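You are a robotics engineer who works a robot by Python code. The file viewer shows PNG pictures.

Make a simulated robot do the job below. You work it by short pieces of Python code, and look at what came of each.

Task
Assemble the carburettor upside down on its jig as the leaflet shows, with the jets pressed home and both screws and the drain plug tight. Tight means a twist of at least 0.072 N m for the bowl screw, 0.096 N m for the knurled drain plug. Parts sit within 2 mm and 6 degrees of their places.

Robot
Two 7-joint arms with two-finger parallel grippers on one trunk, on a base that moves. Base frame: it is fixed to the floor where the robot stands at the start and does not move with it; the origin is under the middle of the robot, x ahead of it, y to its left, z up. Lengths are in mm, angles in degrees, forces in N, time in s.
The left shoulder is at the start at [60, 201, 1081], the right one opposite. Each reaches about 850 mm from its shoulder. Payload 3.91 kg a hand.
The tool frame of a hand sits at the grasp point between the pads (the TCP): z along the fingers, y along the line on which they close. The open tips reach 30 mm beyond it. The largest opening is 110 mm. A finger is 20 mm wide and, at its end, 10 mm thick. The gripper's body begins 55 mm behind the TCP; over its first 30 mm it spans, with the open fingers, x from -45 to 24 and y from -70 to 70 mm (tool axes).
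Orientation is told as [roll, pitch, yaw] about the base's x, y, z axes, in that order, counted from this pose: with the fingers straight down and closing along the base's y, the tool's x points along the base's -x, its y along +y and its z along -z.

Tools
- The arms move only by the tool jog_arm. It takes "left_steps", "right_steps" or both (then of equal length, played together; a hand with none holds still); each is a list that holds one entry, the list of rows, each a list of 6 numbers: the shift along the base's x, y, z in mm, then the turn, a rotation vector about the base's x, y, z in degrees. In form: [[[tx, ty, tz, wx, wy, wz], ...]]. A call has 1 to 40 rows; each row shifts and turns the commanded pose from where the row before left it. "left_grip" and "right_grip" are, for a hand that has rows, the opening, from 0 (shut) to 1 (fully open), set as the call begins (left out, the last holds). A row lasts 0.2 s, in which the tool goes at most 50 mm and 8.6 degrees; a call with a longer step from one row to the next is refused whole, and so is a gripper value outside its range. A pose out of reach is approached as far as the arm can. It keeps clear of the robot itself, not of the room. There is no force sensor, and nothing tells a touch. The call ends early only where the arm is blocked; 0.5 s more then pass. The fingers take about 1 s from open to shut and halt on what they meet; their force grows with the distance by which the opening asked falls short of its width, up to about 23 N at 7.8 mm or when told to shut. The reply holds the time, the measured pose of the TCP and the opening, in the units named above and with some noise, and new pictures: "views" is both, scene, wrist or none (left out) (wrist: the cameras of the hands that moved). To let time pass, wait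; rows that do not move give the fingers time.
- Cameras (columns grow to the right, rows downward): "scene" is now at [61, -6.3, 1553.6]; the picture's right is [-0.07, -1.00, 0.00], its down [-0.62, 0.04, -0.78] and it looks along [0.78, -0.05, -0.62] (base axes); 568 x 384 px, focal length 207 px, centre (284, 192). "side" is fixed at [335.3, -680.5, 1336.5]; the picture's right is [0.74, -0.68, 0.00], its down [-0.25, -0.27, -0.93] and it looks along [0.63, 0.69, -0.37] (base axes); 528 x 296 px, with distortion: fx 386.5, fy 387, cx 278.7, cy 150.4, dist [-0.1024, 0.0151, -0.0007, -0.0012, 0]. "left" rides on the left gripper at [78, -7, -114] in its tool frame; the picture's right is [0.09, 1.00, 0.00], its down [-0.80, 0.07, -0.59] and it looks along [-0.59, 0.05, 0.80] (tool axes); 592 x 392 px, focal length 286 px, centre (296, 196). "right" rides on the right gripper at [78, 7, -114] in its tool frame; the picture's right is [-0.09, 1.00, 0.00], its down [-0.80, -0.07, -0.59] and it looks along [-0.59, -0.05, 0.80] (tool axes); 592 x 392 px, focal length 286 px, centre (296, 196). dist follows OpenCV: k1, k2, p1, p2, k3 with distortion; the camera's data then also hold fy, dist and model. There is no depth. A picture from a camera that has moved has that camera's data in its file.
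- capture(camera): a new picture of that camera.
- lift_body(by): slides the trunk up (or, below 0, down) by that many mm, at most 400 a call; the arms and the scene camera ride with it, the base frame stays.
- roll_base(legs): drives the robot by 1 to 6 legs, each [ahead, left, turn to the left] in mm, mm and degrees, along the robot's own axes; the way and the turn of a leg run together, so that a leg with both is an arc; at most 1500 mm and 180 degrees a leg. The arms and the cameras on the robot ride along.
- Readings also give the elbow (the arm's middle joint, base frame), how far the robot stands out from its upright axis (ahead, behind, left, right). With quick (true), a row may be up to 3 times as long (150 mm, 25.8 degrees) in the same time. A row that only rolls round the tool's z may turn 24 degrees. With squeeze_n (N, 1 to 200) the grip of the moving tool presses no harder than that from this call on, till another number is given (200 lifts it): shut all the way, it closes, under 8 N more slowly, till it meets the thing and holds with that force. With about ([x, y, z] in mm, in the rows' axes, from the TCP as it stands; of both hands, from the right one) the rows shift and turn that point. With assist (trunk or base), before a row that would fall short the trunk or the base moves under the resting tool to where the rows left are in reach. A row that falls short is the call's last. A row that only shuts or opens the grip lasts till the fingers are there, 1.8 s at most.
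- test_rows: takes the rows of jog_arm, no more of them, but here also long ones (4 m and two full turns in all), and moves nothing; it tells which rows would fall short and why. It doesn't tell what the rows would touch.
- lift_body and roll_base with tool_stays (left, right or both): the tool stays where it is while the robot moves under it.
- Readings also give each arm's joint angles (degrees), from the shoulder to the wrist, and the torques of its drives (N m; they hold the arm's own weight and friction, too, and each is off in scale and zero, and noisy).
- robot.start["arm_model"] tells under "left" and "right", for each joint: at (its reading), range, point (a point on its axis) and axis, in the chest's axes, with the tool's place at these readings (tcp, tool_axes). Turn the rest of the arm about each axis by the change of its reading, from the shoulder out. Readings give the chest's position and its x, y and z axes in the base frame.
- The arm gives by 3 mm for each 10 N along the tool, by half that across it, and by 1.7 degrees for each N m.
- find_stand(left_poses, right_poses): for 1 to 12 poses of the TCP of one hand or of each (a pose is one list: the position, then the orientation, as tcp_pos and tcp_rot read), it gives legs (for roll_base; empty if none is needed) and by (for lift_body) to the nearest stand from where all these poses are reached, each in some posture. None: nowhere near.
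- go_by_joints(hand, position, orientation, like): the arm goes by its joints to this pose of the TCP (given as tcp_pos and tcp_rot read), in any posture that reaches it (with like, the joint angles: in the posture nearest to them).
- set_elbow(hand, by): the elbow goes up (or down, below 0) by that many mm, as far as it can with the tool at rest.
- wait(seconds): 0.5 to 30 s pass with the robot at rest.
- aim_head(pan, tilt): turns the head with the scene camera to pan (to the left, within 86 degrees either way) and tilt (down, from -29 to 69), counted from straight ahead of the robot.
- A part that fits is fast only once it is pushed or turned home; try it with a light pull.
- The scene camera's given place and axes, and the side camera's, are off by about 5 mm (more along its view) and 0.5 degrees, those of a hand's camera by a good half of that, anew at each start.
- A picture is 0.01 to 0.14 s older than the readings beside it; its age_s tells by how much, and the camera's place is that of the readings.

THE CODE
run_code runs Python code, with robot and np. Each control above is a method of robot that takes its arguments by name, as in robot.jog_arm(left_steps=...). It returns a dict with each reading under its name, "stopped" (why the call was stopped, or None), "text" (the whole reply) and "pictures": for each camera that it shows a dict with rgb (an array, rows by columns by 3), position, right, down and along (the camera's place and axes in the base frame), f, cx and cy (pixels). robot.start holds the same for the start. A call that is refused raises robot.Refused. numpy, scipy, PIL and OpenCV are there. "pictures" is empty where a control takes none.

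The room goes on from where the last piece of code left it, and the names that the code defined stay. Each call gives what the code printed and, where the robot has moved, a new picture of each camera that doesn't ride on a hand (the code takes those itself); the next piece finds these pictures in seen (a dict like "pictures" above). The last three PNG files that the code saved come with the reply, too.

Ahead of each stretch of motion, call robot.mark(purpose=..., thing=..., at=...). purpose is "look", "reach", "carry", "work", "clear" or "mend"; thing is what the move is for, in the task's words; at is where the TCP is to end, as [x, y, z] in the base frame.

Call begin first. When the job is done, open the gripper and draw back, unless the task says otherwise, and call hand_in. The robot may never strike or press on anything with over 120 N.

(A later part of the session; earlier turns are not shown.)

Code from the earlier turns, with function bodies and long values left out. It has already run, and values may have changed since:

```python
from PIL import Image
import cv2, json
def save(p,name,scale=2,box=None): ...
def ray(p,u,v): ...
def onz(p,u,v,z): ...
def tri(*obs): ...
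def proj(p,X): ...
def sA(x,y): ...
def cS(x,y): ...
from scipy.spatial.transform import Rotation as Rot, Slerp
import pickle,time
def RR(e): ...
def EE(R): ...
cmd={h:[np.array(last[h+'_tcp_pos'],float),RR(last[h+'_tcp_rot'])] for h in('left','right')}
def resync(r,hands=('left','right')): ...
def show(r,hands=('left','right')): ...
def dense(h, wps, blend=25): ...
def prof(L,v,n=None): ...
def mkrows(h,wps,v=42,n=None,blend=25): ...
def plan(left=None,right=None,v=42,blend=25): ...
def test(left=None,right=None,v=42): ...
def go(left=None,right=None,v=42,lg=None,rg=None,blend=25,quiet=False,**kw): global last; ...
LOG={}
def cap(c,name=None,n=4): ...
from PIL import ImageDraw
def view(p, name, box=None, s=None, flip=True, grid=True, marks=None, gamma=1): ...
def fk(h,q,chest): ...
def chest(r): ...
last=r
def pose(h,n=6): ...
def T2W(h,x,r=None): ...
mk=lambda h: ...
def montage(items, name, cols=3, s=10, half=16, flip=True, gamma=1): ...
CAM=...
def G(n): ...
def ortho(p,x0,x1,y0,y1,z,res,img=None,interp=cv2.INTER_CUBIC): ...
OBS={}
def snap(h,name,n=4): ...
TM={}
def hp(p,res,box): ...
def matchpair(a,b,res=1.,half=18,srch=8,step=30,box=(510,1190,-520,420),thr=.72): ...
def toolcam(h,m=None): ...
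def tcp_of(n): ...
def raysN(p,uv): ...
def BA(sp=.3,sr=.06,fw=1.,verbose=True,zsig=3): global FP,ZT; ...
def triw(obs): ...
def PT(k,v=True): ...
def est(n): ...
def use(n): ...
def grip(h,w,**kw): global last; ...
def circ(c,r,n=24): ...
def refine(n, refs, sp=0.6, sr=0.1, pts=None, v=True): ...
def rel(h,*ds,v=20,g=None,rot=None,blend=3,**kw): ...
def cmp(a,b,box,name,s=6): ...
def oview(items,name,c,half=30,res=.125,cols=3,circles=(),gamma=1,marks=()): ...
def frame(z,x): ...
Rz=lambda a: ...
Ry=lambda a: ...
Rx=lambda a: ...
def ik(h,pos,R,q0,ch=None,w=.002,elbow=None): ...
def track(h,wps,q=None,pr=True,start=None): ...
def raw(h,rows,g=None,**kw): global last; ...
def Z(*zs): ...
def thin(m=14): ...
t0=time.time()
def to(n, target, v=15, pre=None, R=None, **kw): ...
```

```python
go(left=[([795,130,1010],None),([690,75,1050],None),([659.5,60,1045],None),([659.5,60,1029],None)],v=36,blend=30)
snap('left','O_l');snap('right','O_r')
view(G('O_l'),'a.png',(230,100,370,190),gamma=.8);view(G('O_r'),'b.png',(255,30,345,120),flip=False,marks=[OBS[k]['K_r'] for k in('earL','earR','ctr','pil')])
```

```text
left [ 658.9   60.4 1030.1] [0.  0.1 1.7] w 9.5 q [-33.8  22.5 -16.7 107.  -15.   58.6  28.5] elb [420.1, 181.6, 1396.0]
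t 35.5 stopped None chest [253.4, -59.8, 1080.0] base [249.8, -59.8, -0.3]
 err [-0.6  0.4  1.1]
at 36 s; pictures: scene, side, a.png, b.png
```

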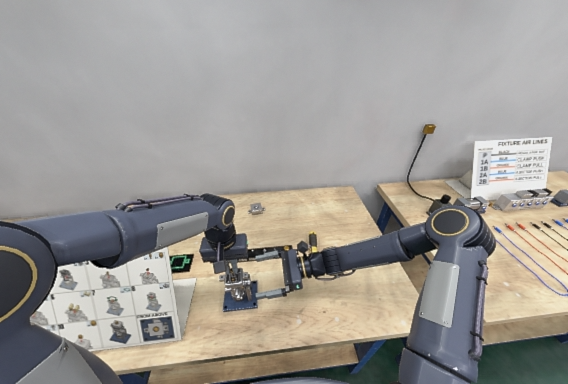

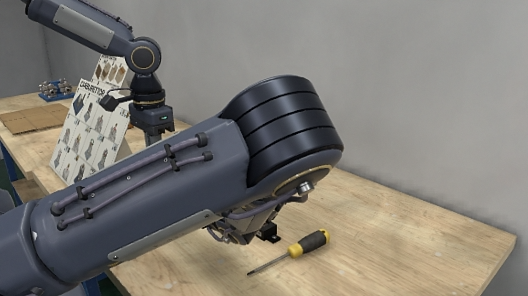

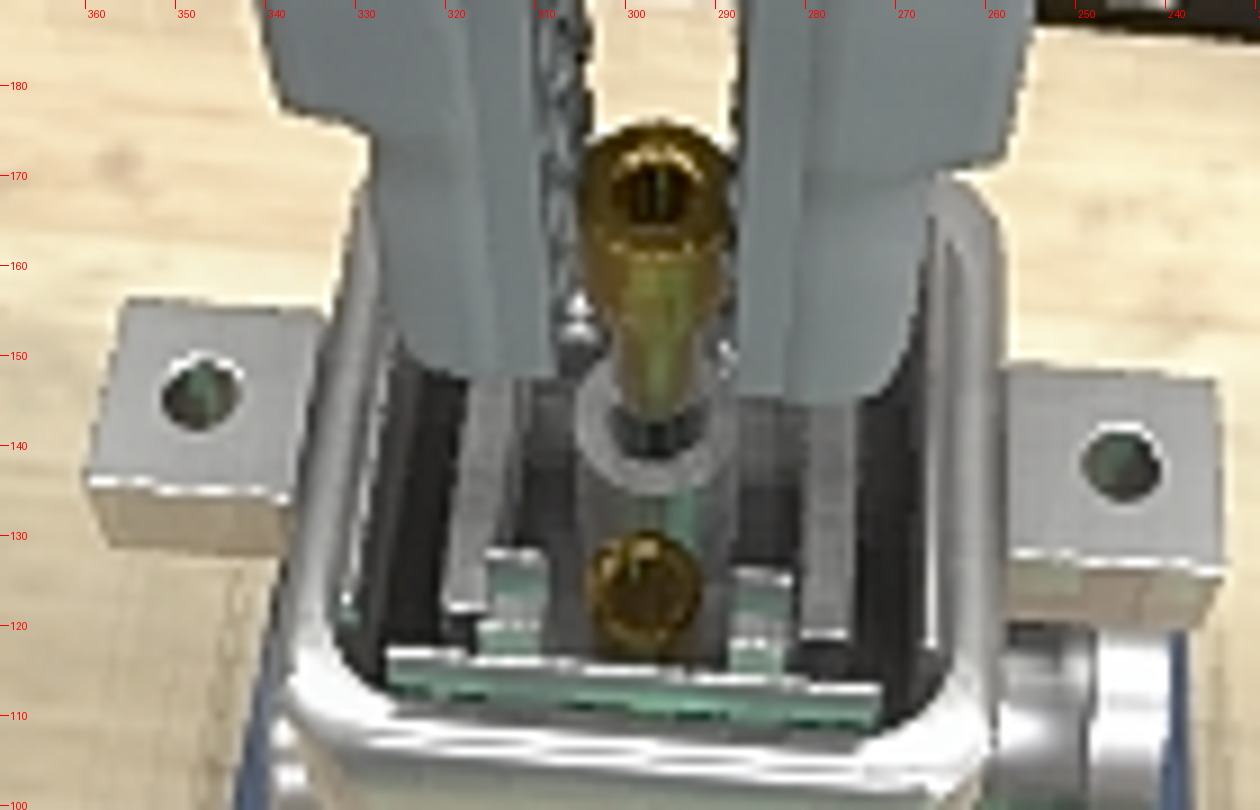

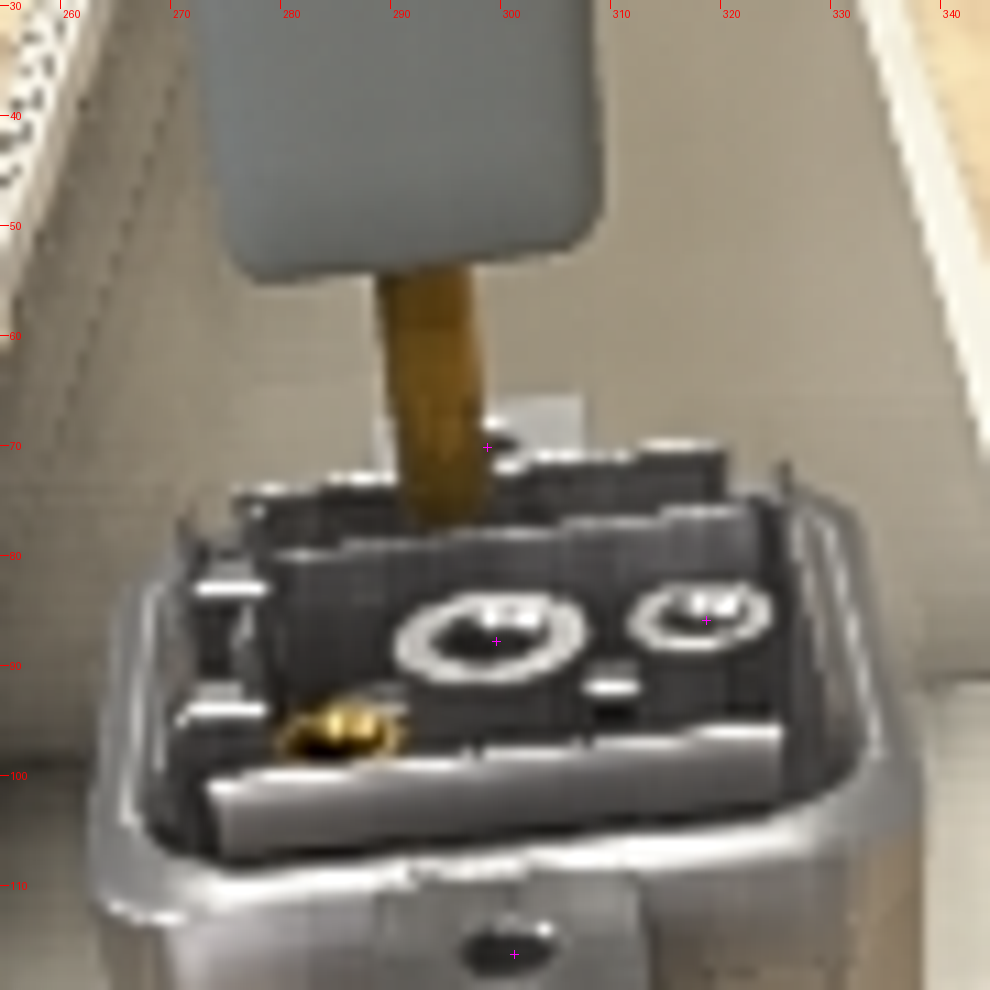

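```python
def subpix(c):
    y,x=np.unravel_index(c.argmax(),c.shape)
    if min(y,x)==0 or y==c.shape[0]-1 or x==c.shape[1]-1: return np.array([y,x],float),-1
    H=-np.array([[c[y+1,x]-2*c[y,x]+c[y-1,x],(c[y+1,x+1]+c[y-1,x-1]-c[y+1,x-1]-c[y-1,x+1])/4],[0,c[y,x+1]-2*c[y,x]+c[y,x-1]]]);H[1,0]=H[0,1]
    return np.linalg.solve(H,[(c[y+1,x]-c[y-1,x])/2,(c[y,x+1]-c[y,x-1])/2])+[y,x],c[y,x]
gray=lambda a:cv2.cvtColor(a,cv2.COLOR_RGB2GRAY).astype(np.float32)
def omatch(ref,n,X,half=5,srch=3,res=.25):
    A=gray(ortho(G(ref),X[0]-half,X[0]+half+1e-6,X[1]-half,X[1]+half+1e-6,X[2],res)[0]);w=half+srch
    B=gray(ortho(G(n),X[0]-w,X[0]+w+1e-6,X[1]-w,X[1]+w+1e-6,X[2],res)[0])
    d,s=subpix(cv2.matchTemplate(B,A,cv2.TM_CCOEFF_NORMED));d=d*res-srch
    return projN(G(n),np.array(X)-np.r_[d,0]),s
KP={k:PT(k,False) for k in('earL','earR','ctr','pil')}
def reg_left(n,ref='J_r',keys=('earL','earR'),refs=('J_r','H_r','E_r'),half=5):
    pts=[]
    for k in keys:
        uv,s=omatch(ref,n,KP[k],half);pts+=[(KP[k],uv)] if s>.6 else [];print(k,np.round(uv,2).tolist(),round(float(s),2),end=' ')
    return refine(n,refs,pts=pts)
def imatch(ref,n,box,srch=5):
    x0,y0,x1,y1=box;A=gray(LOG[ref]['rgb']);B=gray(LOG[n]['rgb'])
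    A=A-cv2.GaussianBlur(A,(0,0),3);B=B-cv2.GaussianBlur(B,(0,0),3)
    d,s=subpix(cv2.matchTemplate(B[y0-srch:y1+srch,x0-srch:x1+srch],A[y0:y1,x0:x1],cv2.TM_CCOEFF_NORMED));return d[::-1]-srch,s
def reg_obs(n,ref='K_r',box=(258,118,345,165),X=(660,40,950)):
    d,s=imatch(ref,n,box);p=dict(G(ref));dep=(np.array(X)-p['position'])@p['along']
    p['position']=p['position']-(d[0]*p['right']+d[1]*p['down'])*dep/p['f'];p['rgb']=LOG[n]['rgb'];print('obs shift',np.round(d,2).tolist(),round(float(s),2));return p
def vplane(p,c,nrm,half=14,up=22,dn=10,res=.05):
    # picture rectified on the vertical plane through c; columns along nrm x z
    nrm=np.array(nrm,float);t=np.cross(nrm,[0,0,1.]);a=np.arange(-half,half,res);z=np.arange(up,-dn,-res)
    X=np.array(c)+a[None,:,None]*t+z[:,None,None]*np.array([0,0,1.]);return warp(p,X),a,z
def vview(items,name,half=14,up=22,dn=10,res=.05,gamma=.8,lines=(0,)):
    tiles=[]
    for p,c,nrm in items:
        im,a,z=vplane(p,c,nrm,half,up,dn,res);im=Image.fromarray((255*(im/255.)**gamma).astype(np.uint8));d=ImageDraw.Draw(im)
        for t in range(-int(half)//2*2,int(half),2): x=(t+half)/res;d.line([x,0,x,6],fill='red');d.text((x+1,6),str(t),fill='red')
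        for t in range(-int(dn)//2*2,int(up),2): y=(up-t)/res;d.line([0,y,6,y],fill='red');d.text((8,y-5),str(t),fill='red')
        for l in lines:
            for y in range(0,im.height,10): d.line([(half+l)/res,y,(half+l)/res,y+2],fill=(255,0,255))
        d.line([half/res-6,up/res,half/res+6,up/res],fill=(0,255,255));tiles.append(np.array(im))
    Image.fromarray(np.hstack(tiles)).save(name)
YAW=1.85;ex=Rz(YAW)@[1,0,0];ey=Rz(YAW)@[0,1,0]
e=reg_left('O_l');po=reg_obs('O_r')
vview([(po,KP['ctr'],ey),(G('O_l'),KP['ctr'],ex)],'a.png',half=16,up=40,dn=10,lines=(-3,0,3))
```

```text
earL [347.43, 145.48] 0.92 earR [244.81, 137.67] 0.92 O_l 52 pts rms 0.55 e [1.0, -0.37, 0.55, 0.06, -0.03, 0.06] tcp [658.07, 60.59, 1029.6] [-0.04, 0.1, 1.58]
obs shift [-0.49, -0.16] 0.83
at 36 s; pictures: a.png
```

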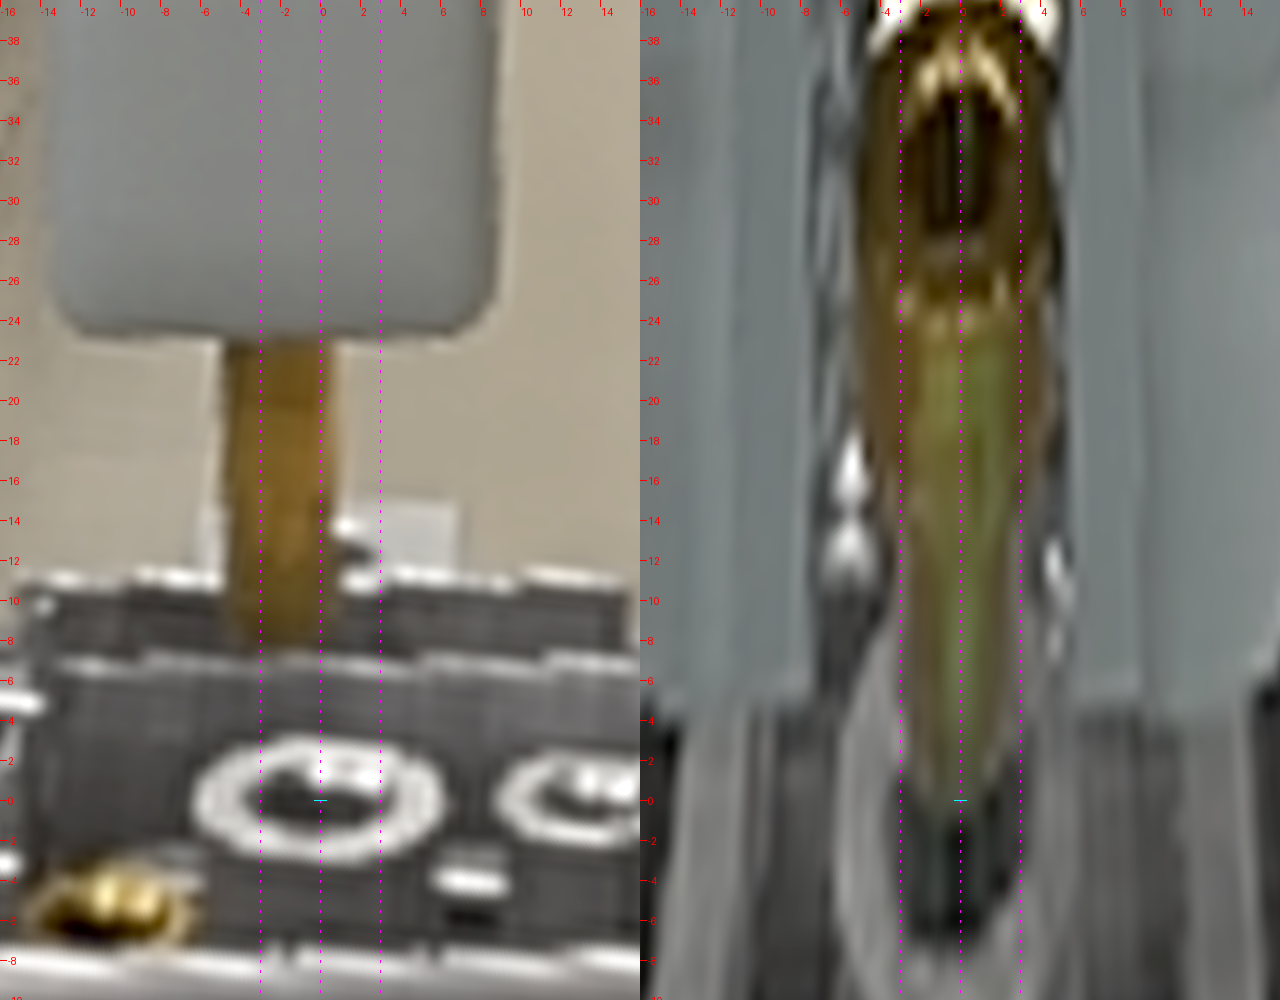

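```python
cnt=[0]
def look2(c,up=30,lines=(-3,0,3),half=14,name='a.png',dn=10,reg=True):
    cnt[0]+=1;n=f'v{cnt[0]}';snap('left',n+'l');snap('right',n+'r')
    e=reg_left(n+'l') if reg else None;po=reg_obs(n+'r')
    vview([(po,c,ey),(G(n+'l'),c,ex)],name,half=half,up=up,dn=dn,lines=lines);return n,e,po
rel('left',[2.2,-0.1,-2],[0,0,-4.5],v=3)
n,e,po=look2(KP['ctr'])
```

```text
left [ 660.8   60.8 1022.6] [0.  0.1 1.7] w 9.5 q [-33.1  23.5 -16.7 107.  -14.9  57.5  28. ] elb [428.3, 178.9, 1395.7]
t 36.8 stopped None chest [253.3, -59.8, 1080.0] base [249.8, -59.8, -0.3]
 err [-0.9  0.9  0.1]
earL [348.66, 145.48] 0.92 earR [241.78, 137.28] 0.93 v1l 63 pts rms 0.75 e [0.22, -0.01, -0.39, 0.03, 0.0, -0.04] tcp [661.36, 61.55, 1022.91] [-0.04, 0.07, 1.57]
obs shift [-0.01, -0.06] 0.9
at 37 s; pictures: scene, side, a.png
```

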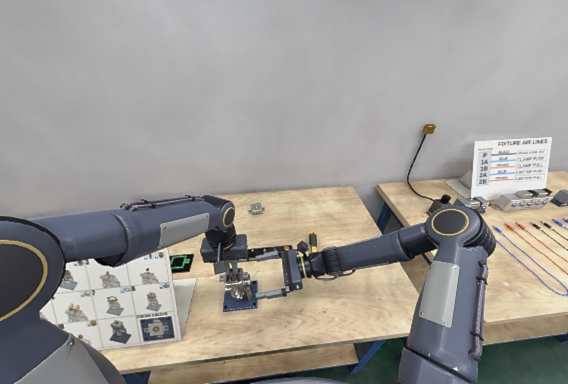

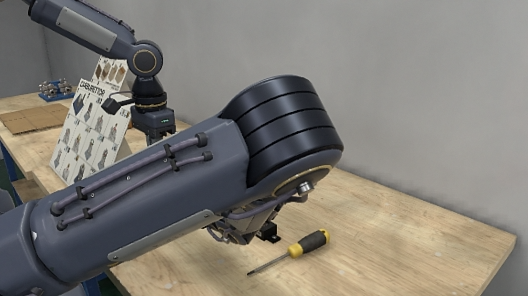

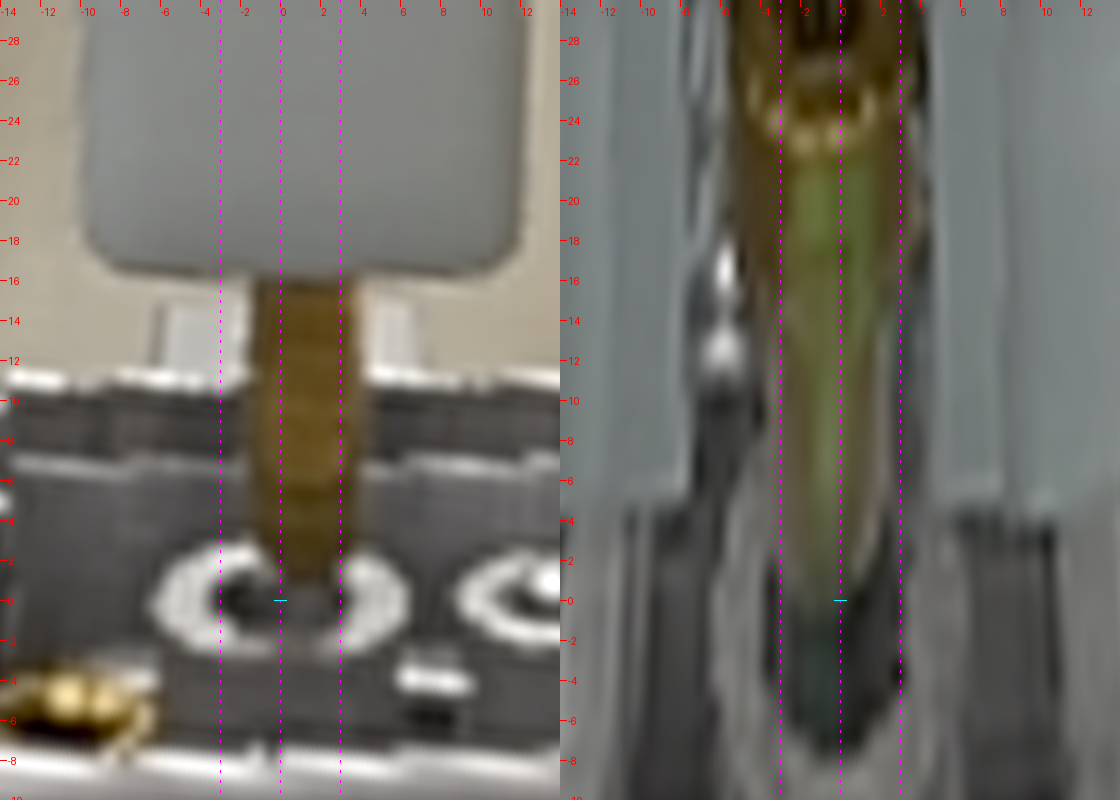

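```python
rel('left',[-1.0,-0.8,-0.7],[0,0,-3.5],v=1.5)
n,e,po=look2(KP['ctr'])
```

```text
left [ 660.2   59.8 1018.4] [0.  0.1 1.7] w 9.5 q [-33.1  23.9 -16.7 107.5 -14.9  56.6  28.3] elb [424.4, 176.8, 1396.6]
t 38.1 stopped None chest [253.3, -59.8, 1079.9] base [249.8, -59.8, -0.3]
 err [-0.5  0.7  0.1]
earL [351.01, 150.46] 0.94 earR [242.59, 142.33] 0.93 v2l 61 pts rms 0.74 e [-0.61, 0.26, -0.2, 0.03, 0.02, -0.08] tcp [660.18, 60.31, 1018.47] [0.01, 0.1, 1.58]
obs shift [-0.01, -0.03] 0.9
at 38 s; pictures: scene, side, a.png
```

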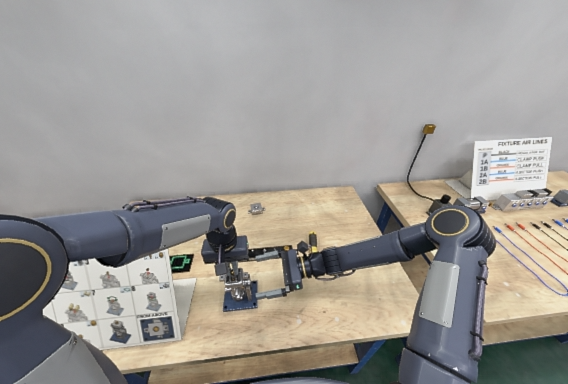

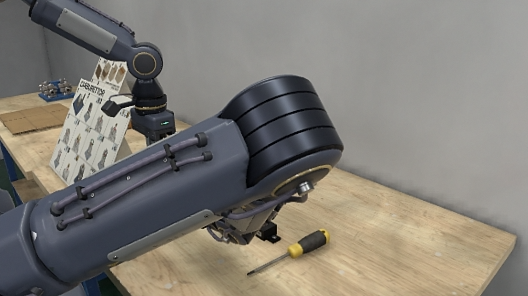

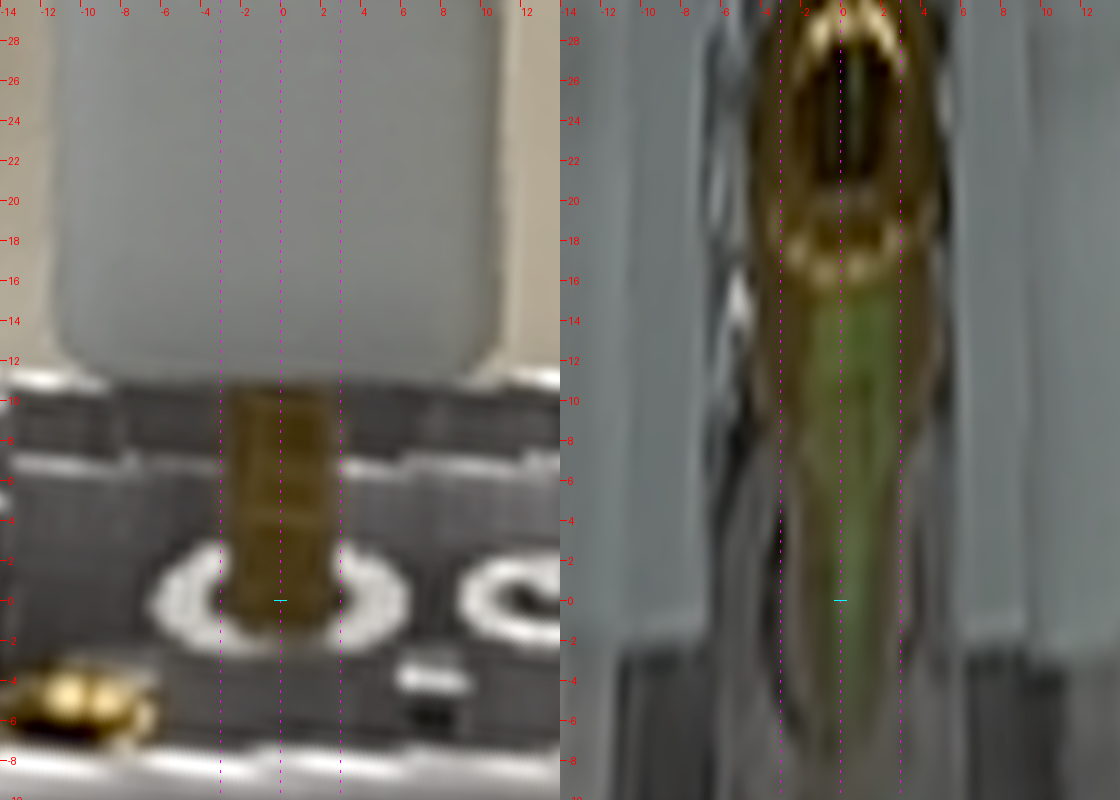

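```python
robot.mark(purpose='work',thing='jet holder',at=[660,60.5,1004])
rel('left',[0,0.2,-17.5],v=5)
n,e,po=look2(KP['ctr']);print(last['left_joint torques'])
cmp('O_l',n+'l',(265,135,330,190),'b.png',s=12)
```

```text
left [ 660.4   60.9 1003.9] [0.1 0.1 1.8] w 9.5 q [-33.6  25.7 -18.4 108.5 -14.1  53.7  27.5] elb [434.2, 170.6, 1395.4]
t 39.8 stopped None chest [251.5, -59.2, 1080.3] base [249.8, -59.8, -0.3]
 err [-0.3  1.6  3.1]
earL [354.13, 161.92] 0.94 earR [238.17, 153.43] 0.91 v3l 61 pts rms 0.46 e [-0.35, 0.22, -0.62, -0.03, -0.04, -0.03] tcp [660.25, 60.66, 1003.46] [0.03, 0.09, 1.61]
obs shift [0.29, -0.07] 0.87
[-2.38, -4.0, 0.62, -5.39, 0.04, -0.84, 0.04]
at 40 s; pictures: scene, side, a.png, b.png
```

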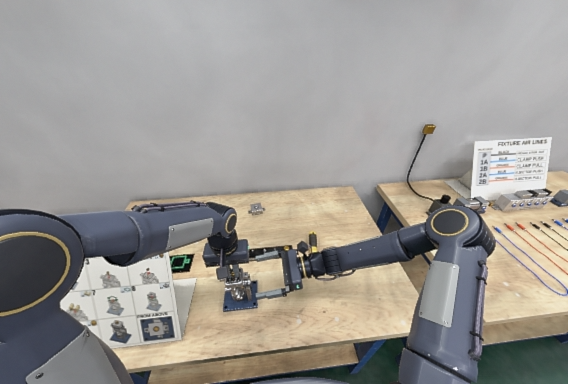

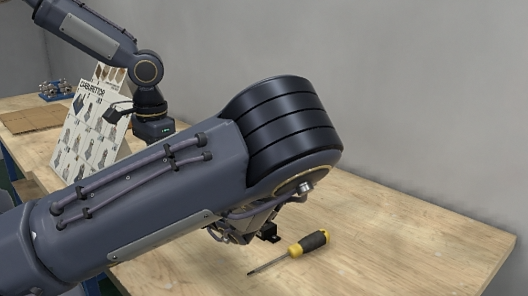

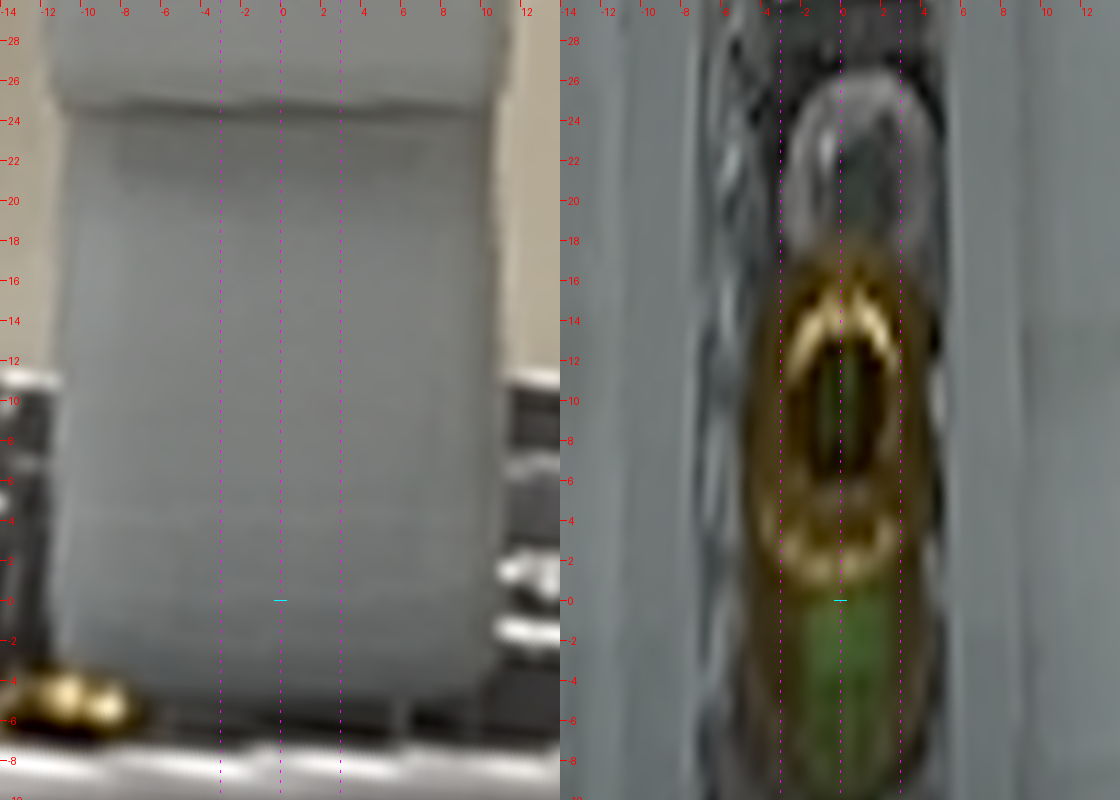

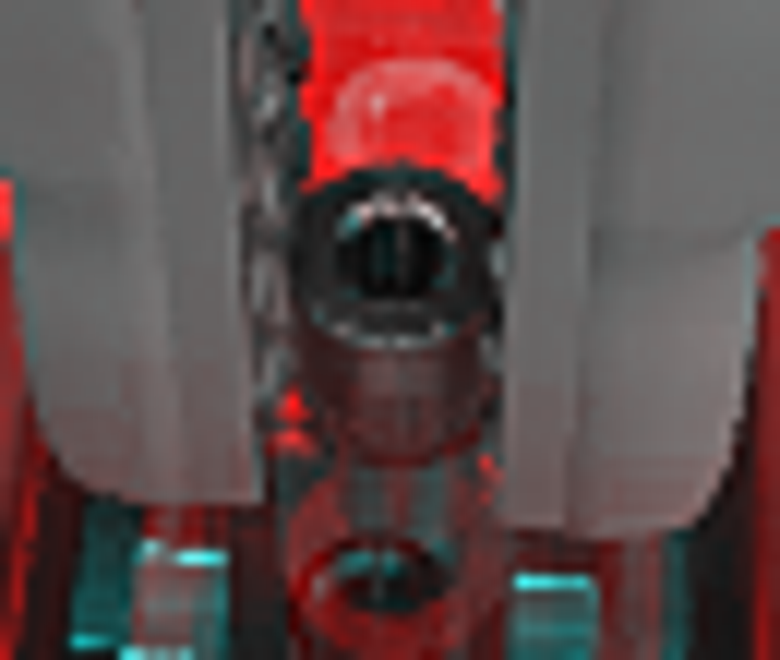

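```python
rel('left',[0,0,-4],v=2)
n,e,po=look2(KP['ctr']);print(last['left_joint torques'])
rel('left',[0,0,7.8],v=3)
n,e,po=look2(KP['ctr']);print(last['left_joint torques'])
cmp('v3l',n+'l',(265,135,330,190),'b.png',s=12)
```

```text
left [ 660.4   61.  1003.9] [0.1 0.1 1.7] w 9.5 q [-33.5  25.8 -18.4 108.5 -14.1  53.7  27.4] elb [433.0, 168.4, 1394.9]
t 40.6 stopped None chest [251.0, -59.2, 1080.4] base [249.8, -59.8, -0.3]
 err [-0.3  1.7  7.1]
earL [354.16, 161.99] 0.93 earR [238.18, 153.32] 0.92 v4l 61 pts rms 0.45 e [-0.31, 0.12, -0.52, -0.03, -0.02, -0.03] tcp [660.27, 60.66, 1003.46] [0.03, 0.1, 1.6]
obs shift [0.66, -0.04] 0.87
[-1.64, -1.72, 0.4, -3.05, 0.04, -1.66, 0.12]
left [ 659.8   60.6 1004.2] [0.  0.1 1.7] w 9.5 q [-33.7  25.5 -18.4 108.5 -14.1  53.9  27.4] elb [434.3, 169.9, 1392.8]
t 41.9 stopped None chest [252.7, -59.6, 1080.9] base [249.8, -59.8, -0.3]
 err [-0.9  1.3 -0.4]
earL [354.09, 162.44] 0.92 earR [238.19, 152.86] 0.93 v5l 62 pts rms 0.81 e [-0.83, 1.11, -1.2, -0.03, -0.25, -0.03] tcp [660.25, 60.73, 1003.96] [-0.05, -0.05, 1.56]
obs shift [0.17, -0.43] 0.77
[-3.93, -6.77, 0.83, -7.86, 0.01, -0.1, 0.09]
at 42 s; pictures: scene, side, a.png, b.png
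```

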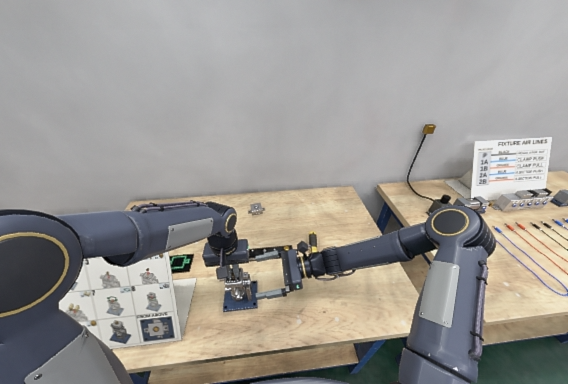

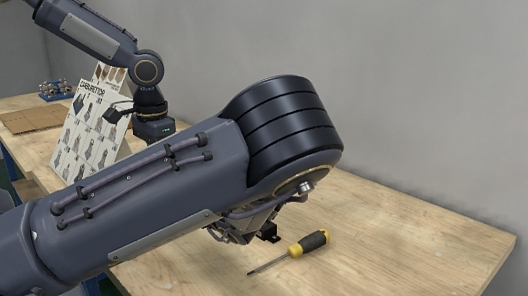

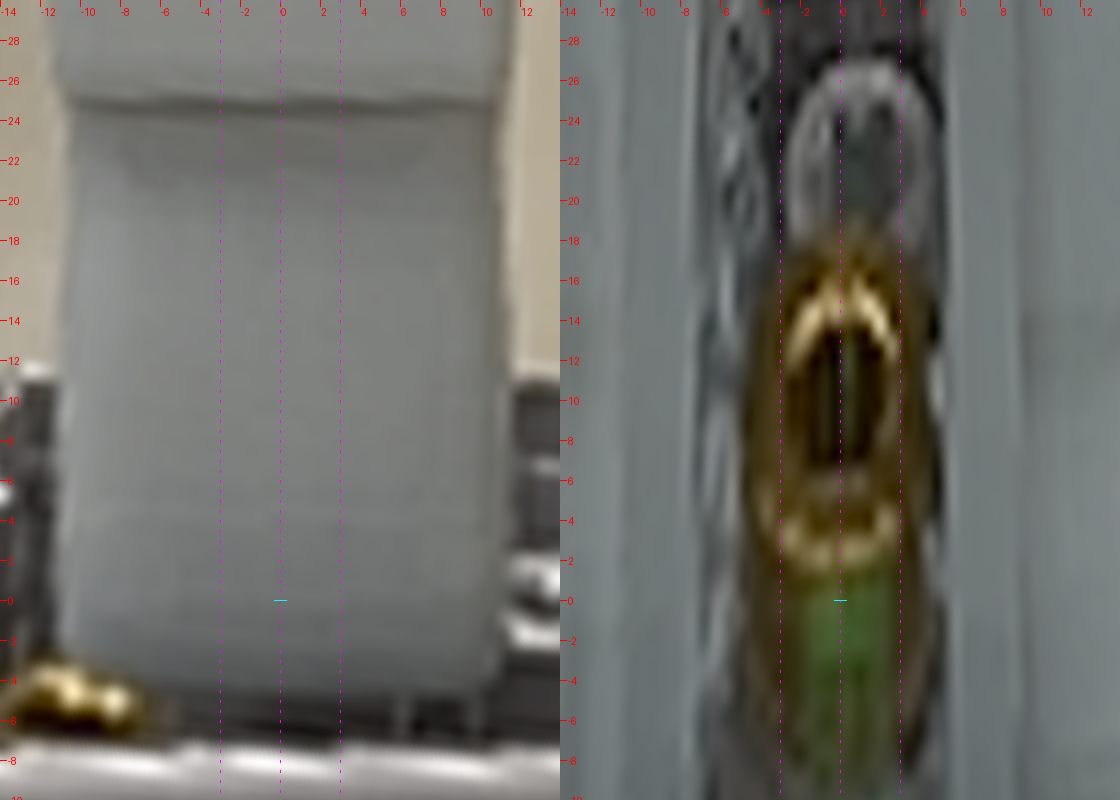

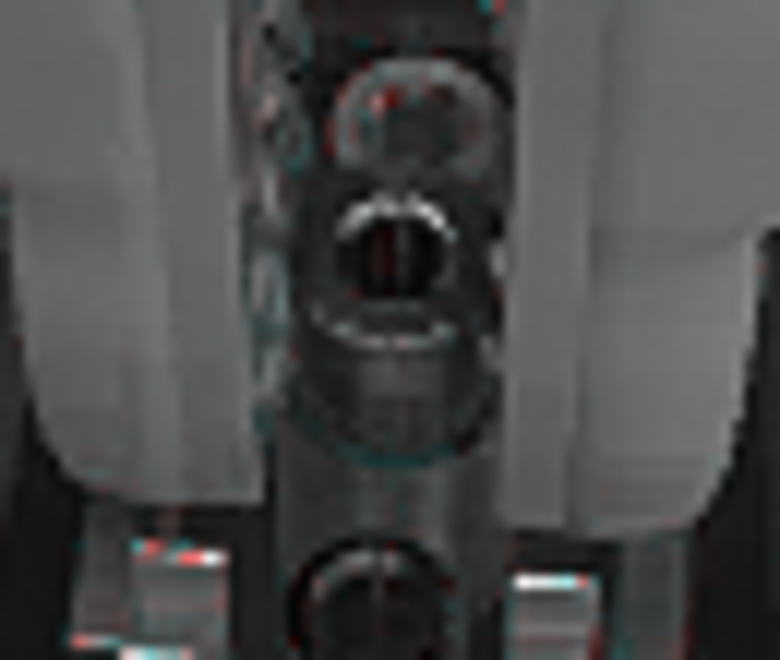

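```python
robot.mark(purpose='clear',thing='jet holder',at=[660,61,1035])
raw('left',Z(-0.8,0,0,0,0,6,14,12),g=16)
n,e,po=look2(KP['ctr'],up=24);view(po,'b.png',(255,45,345,125),flip=False)
view(G(n+'l'),'c.png',(230,100,370,190),gamma=.8)
```

```text
left [ 663.3   59.8 1036.3] [0.  0.1 1.6] w 16.2 q [-35.1  22.6 -18.  105.6 -14.1  60.   27.7] elb [414.3, 176.3, 1399.5]
t 44.5 stopped None chest [252.6, -59.6, 1081.0] base [249.8, -59.8, -0.3]
earL [348.13, 137.5] 0.94 earR [247.69, 128.85] 0.93 v6l 52 pts rms 0.65 e [-0.47, 0.46, -0.0, -0.11, 0.04, -0.05] tcp [661.29, 59.63, 1036.78] [-0.01, 0.16, 1.55]
obs shift [-0.05, -0.04] 0.92
at 44 s; pictures: scene, side, a.png, b.png, c.png
```

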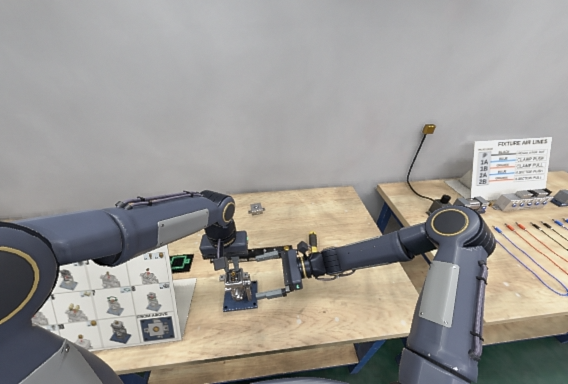

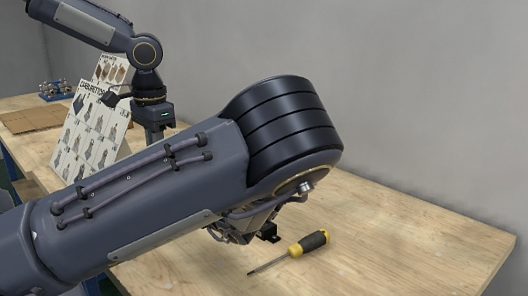

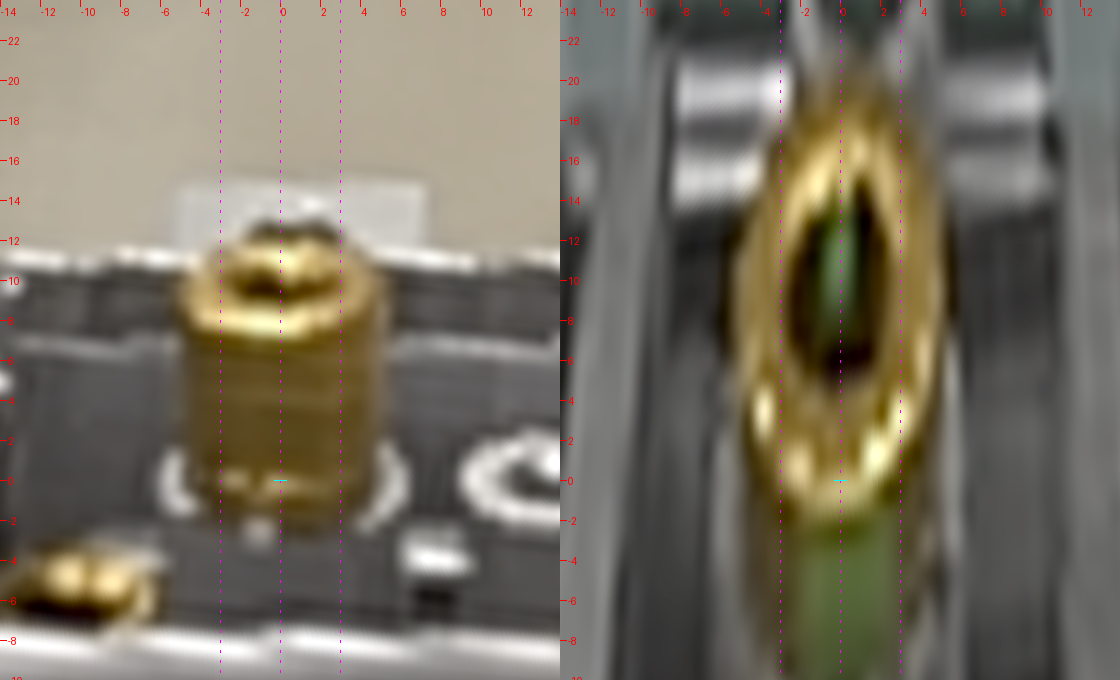

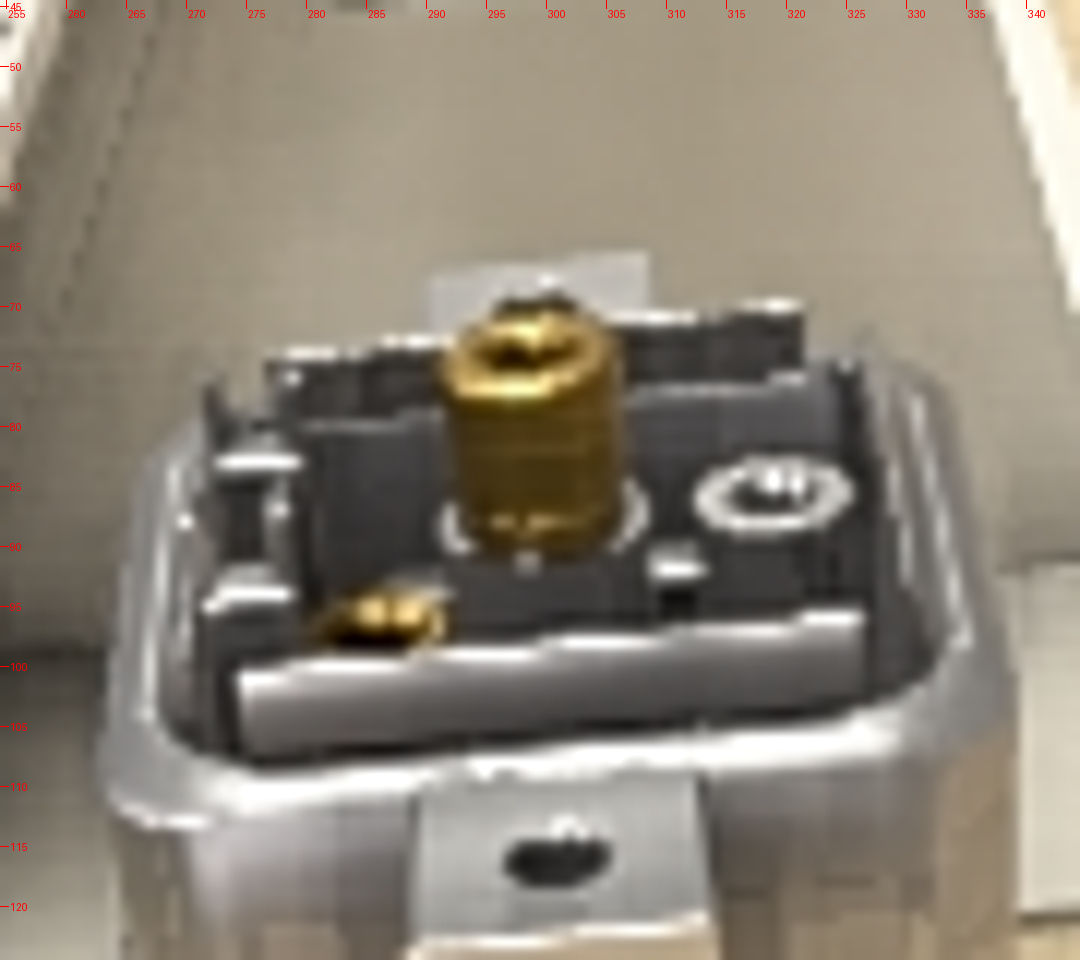

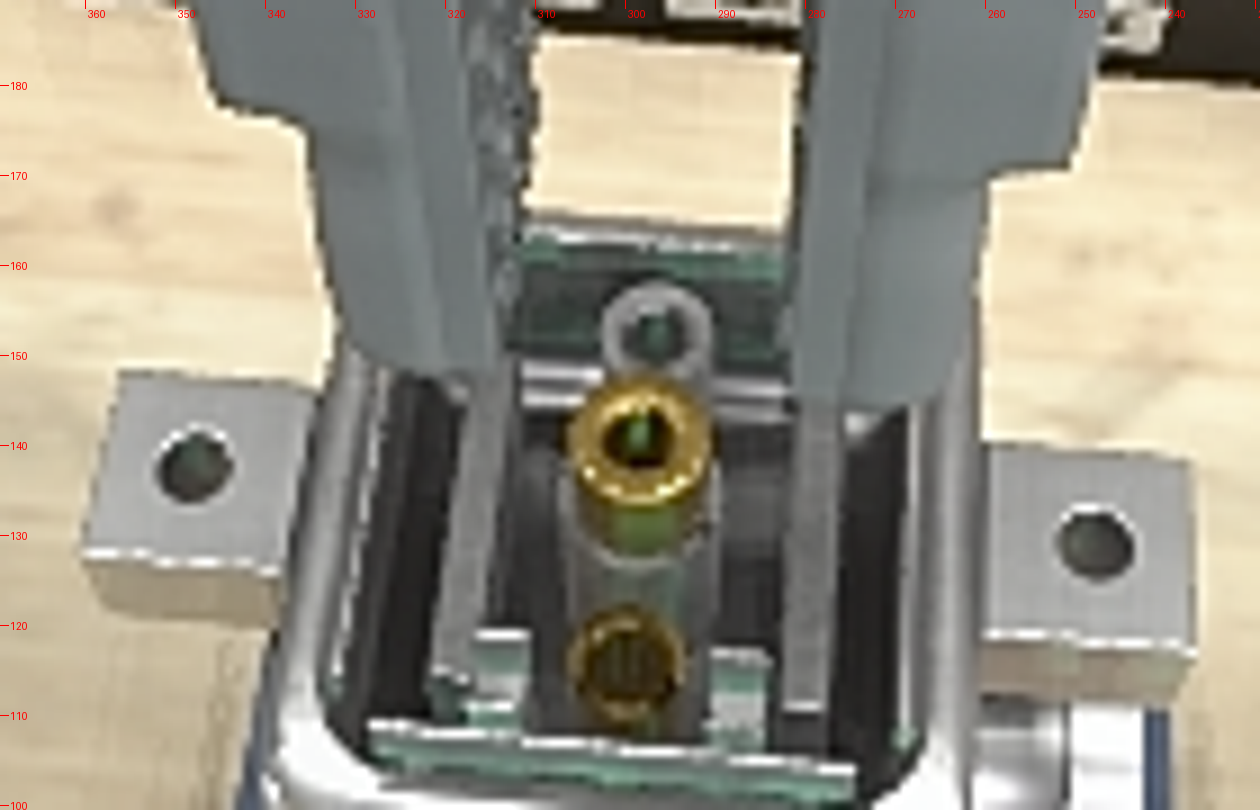

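```python
def body_update(n):
    global YAW,ex,ey
    refine(n,('J_r','H_r','E_r'),v=False)
    a=[onz(G(n),*omatch('J_r',n,KP0[k])[0],KP0[k][2]) for k in('earL','earR')];d=a[0]-a[1];YAW=np.degrees(np.arctan2(-d[0],d[1]))
    print('ears',np.round(a,2).tolist(),'yaw',round(YAW,2));ex=Rz(YAW)@[1,0,0];ey=Rz(YAW)@[0,1,0]
    c=KP0['ctr'];dy=YAW-1.87
    for k in KP0: KP[k]=c+Rz(dy)@(KP0[k]-c)
KP0=dict(KP);KP0['val']=onz(G('J_r'),*OBS['val']['J_r'],967.0);print(KP0)
body_update('v6l')
def reg_left(n,ref='J_r',keys=('earL','earR'),refs=('J_r','H_r','E_r'),half=5):
    pts=[]
    for k in keys:
        uv,s=omatch(ref,n,KP0[k],half);pts+=[(KP[k],uv)] if s>.6 else [];print(k,np.round(uv,2).tolist(),round(float(s),2),end=' ')
    return refine(n,refs,pts=pts)
robot.mark(purpose='reach',thing='pilot jet',at=[813,59,900])
go(left=[([720,60,1040],None),([812.6,58,985],None),([812.6,58,925],None)],v=36,blend=35,lg=18)
snap('left','P_l');refine('P_l',['K_l','A_l','E_l','A_r'])
view(G('P_l'),'a.png',(215,115,370,175),gamma=.7,marks=[PT(k,False) for k in('main','pilot','valve')])
```

```text
{'earL': array([659.1,  95.2, 970.2]), 'earR': array([661.3,  26.1, 970.2]), 'ctr': array([660.2,  60.6, 972.3]), 'pil': array([673.7,  61. , 972.3]), 'val': array([649.1,  60.3, 967. ])}
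ears [[659.55, 95.2, 970.19], [661.16, 26.02, 970.17]] yaw 1.33
left [812.4  60.4 926.7] [ 0.  -0.1  1.7] w 18.5 q [-19.9  51.6 -15.8  77.6  -9.2  55.4  16.8] elb [558.6, 127.2, 1311.4]
t 46.5 stopped None chest [253.2, -59.7, 1081.0] base [249.8, -59.8, -0.3]
 err [-0.2  2.4  1.7]
P_l 50 pts rms 0.38 e [0.19, 0.24, -0.09, 0.13, -0.01, 0.03] tcp [811.83, 60.26, 925.99] [0.03, -0.13, 1.59]
at 46 s; pictures: scene, side, a.png
```

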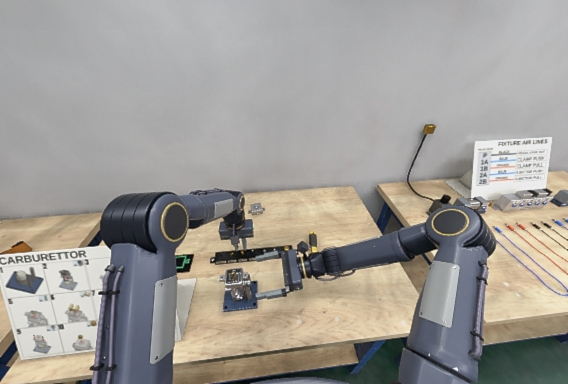

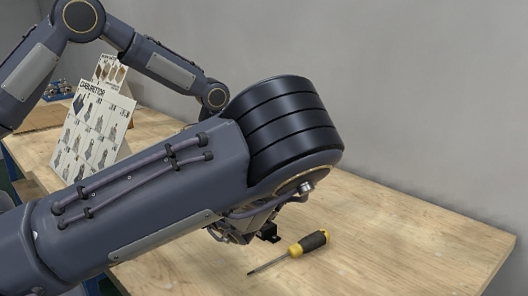

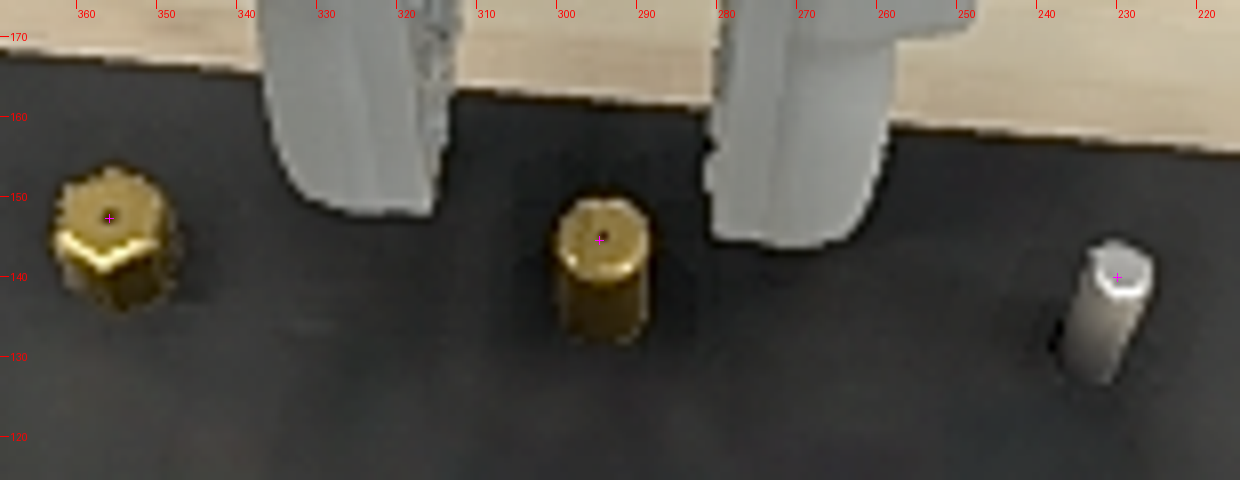

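```python
OBS['pilot']['P_l']=(294.1,145.0);OBS['main']['P_l']=(355.9,147.4);OBS['valve']['P_l']=(229.3,140.7)
X=PT('pilot');PT('main');PT('valve')
BIAS={'left':np.array([-.3,1.0,.35]),'right':np.array([0,-2.4,-.5])}
def fine(h,target,v=8,pre=.4,R=None,g=None,**kw):
    t=np.array(target,float)-BIAS[h];p=cmd[h][0];W=[([t[0],t[1],p[2]+(t[2]-p[2])*pre],R),(t,None)]
    return go(**{h:W,('lg' if h=='left' else 'rg'):g},v=v,blend=3,**kw)
fine('left',[X[0]+3,X[1]+.1,900.3])
snap('left','Q_l');refine('Q_l',['K_l','P_l','E_l','A_r'])
view(G('Q_l'),'a.png',(265,125,330,190),gamma=.7,s=12,marks=[X]);print(onz(G('Q_l'),*proj(G('Q_l'),X),X[2]))
```

```text
pilot [810.6, 58.58, 878.8] {'A_l': [-0.3, 0.2], 'A_r': [-0.1, 0.3], 'E_l': [-0.0, 0.1], 'P_l': [0.2, -0.2]}
main [809.65, 98.64, 874.9] {'A_l': [-0.1, 0.1], 'A_r': [0.0, 0.2], 'E_l': [-0.0, -0.1], 'K_l': [0.0, 0.1], 'P_l': [0.0, -0.2]}
valve [811.37, 18.49, 880.63] {'A_l': [-0.3, 0.1], 'A_r': [0.0, 0.3], 'E_l': [-0.2, 0.3], 'P_l': [0.2, -0.2]}
left [814.2  58.4 900.3] [ 0.  -0.2  1.7] w 18.5 q [-19.   54.3 -15.6  77.8  -9.1  52.3  16.9] elb [568.8, 123.7, 1294.0]
t 47.9 stopped None chest [253.2, -59.7, 1081.0] base [249.8, -59.8, -0.3]
 err [0.3 0.7 0.4]
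Q_l 13 pts rms 0.46 e [-0.08, -0.63, -1.0, -0.05, 0.03, -0.0] tcp [812.99, 58.98, 900.37] [0.02, -0.2, 1.58]
[810.6  58.6 878.8]
at 48 s; pictures: scene, side, a.png
```

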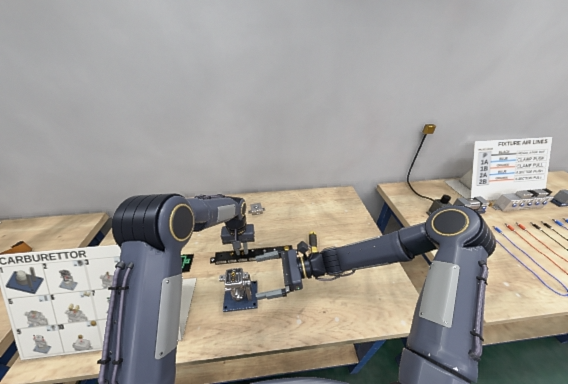

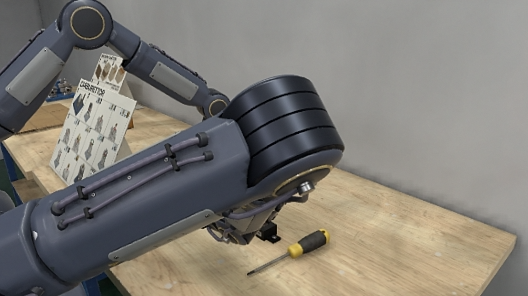

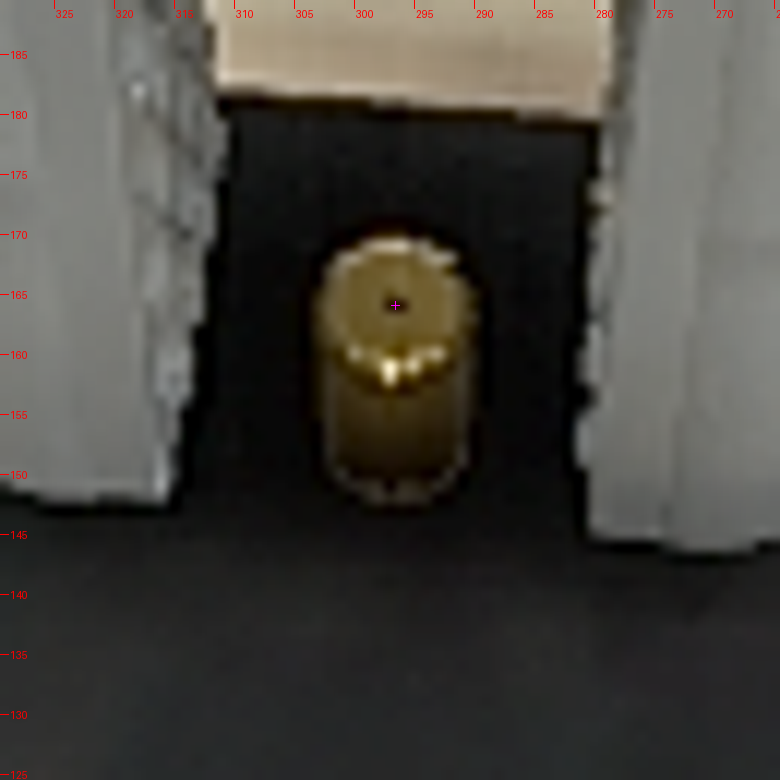

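```python
grip('left',0)
snap('left','R_l');refine('R_l',['K_l','P_l','E_l','Q_l'])
robot.mark(purpose='carry',thing='pilot jet',at=[676,61,1007])
rel('left',[0,0,25],v=10,quiet=True)
go(left=[([812,58,990],None),([740,59,1050],None),([676.4,60,1050],None),([676.4,60,1036],None)],v=36,blend=30)
fine('left',[676.1,61.05,1025],v=5)
n,e,po=look2(KP['pil'],lines=(-2,0,2));cmp('R_l',n+'l',(265,135,330,190),'b.png',s=12)
```

```text
left [814.2  58.  900.5] [ 0.  -0.1  1.7] w 5.7 q [-19.   54.3 -15.6  77.7  -9.1  52.5  17. ] elb [572.5, 126.2, 1297.3]
t 48.6 stopped None chest [253.2, -59.7, 1081.0] base [249.8, -59.8, -0.3]
R_l 13 pts rms 0.42 e [-0.08, -0.57, -0.93, -0.06, 0.04, -0.01] tcp [812.95, 58.67, 900.65] [0.04, -0.13, 1.58]
left [ 676.2   61.9 1035.5] [ 0.1 -0.1  1.7] w 5.7 q [-33.1  24.3 -17.2 103.  -14.2  60.3  26.5] elb [429.6, 177.0, 1395.2]
t 52.3 stopped None chest [252.7, -59.6, 1081.0] base [249.8, -59.8, -0.3]
 err [-0.2  1.9 -0.5]
left [ 676.6   62.2 1025.3] [ 0.1 -0.1  1.7] w 5.7 q [-32.7  25.3 -17.2 103.9 -14.1  58.4  26.6] elb [432.0, 174.4, 1397.0]
t 53.3 stopped None chest [252.6, -59.6, 1081.0] base [249.8, -59.8, -0.3]
 err [0.2 2.2 0.6]
earL [353.98, 122.9] 0.91 earR [243.23, 112.98] 0.89 v7l 55 pts rms 0.55 e [-0.14, -0.51, -0.51, -0.11, -0.09, 0.14] tcp [676.07, 60.99, 1025.31] [-0.0, -0.16, 1.54]
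obs shift [-0.0, -0.06] 0.95
at 53 s; pictures: scene, side, a.png, b.png
```

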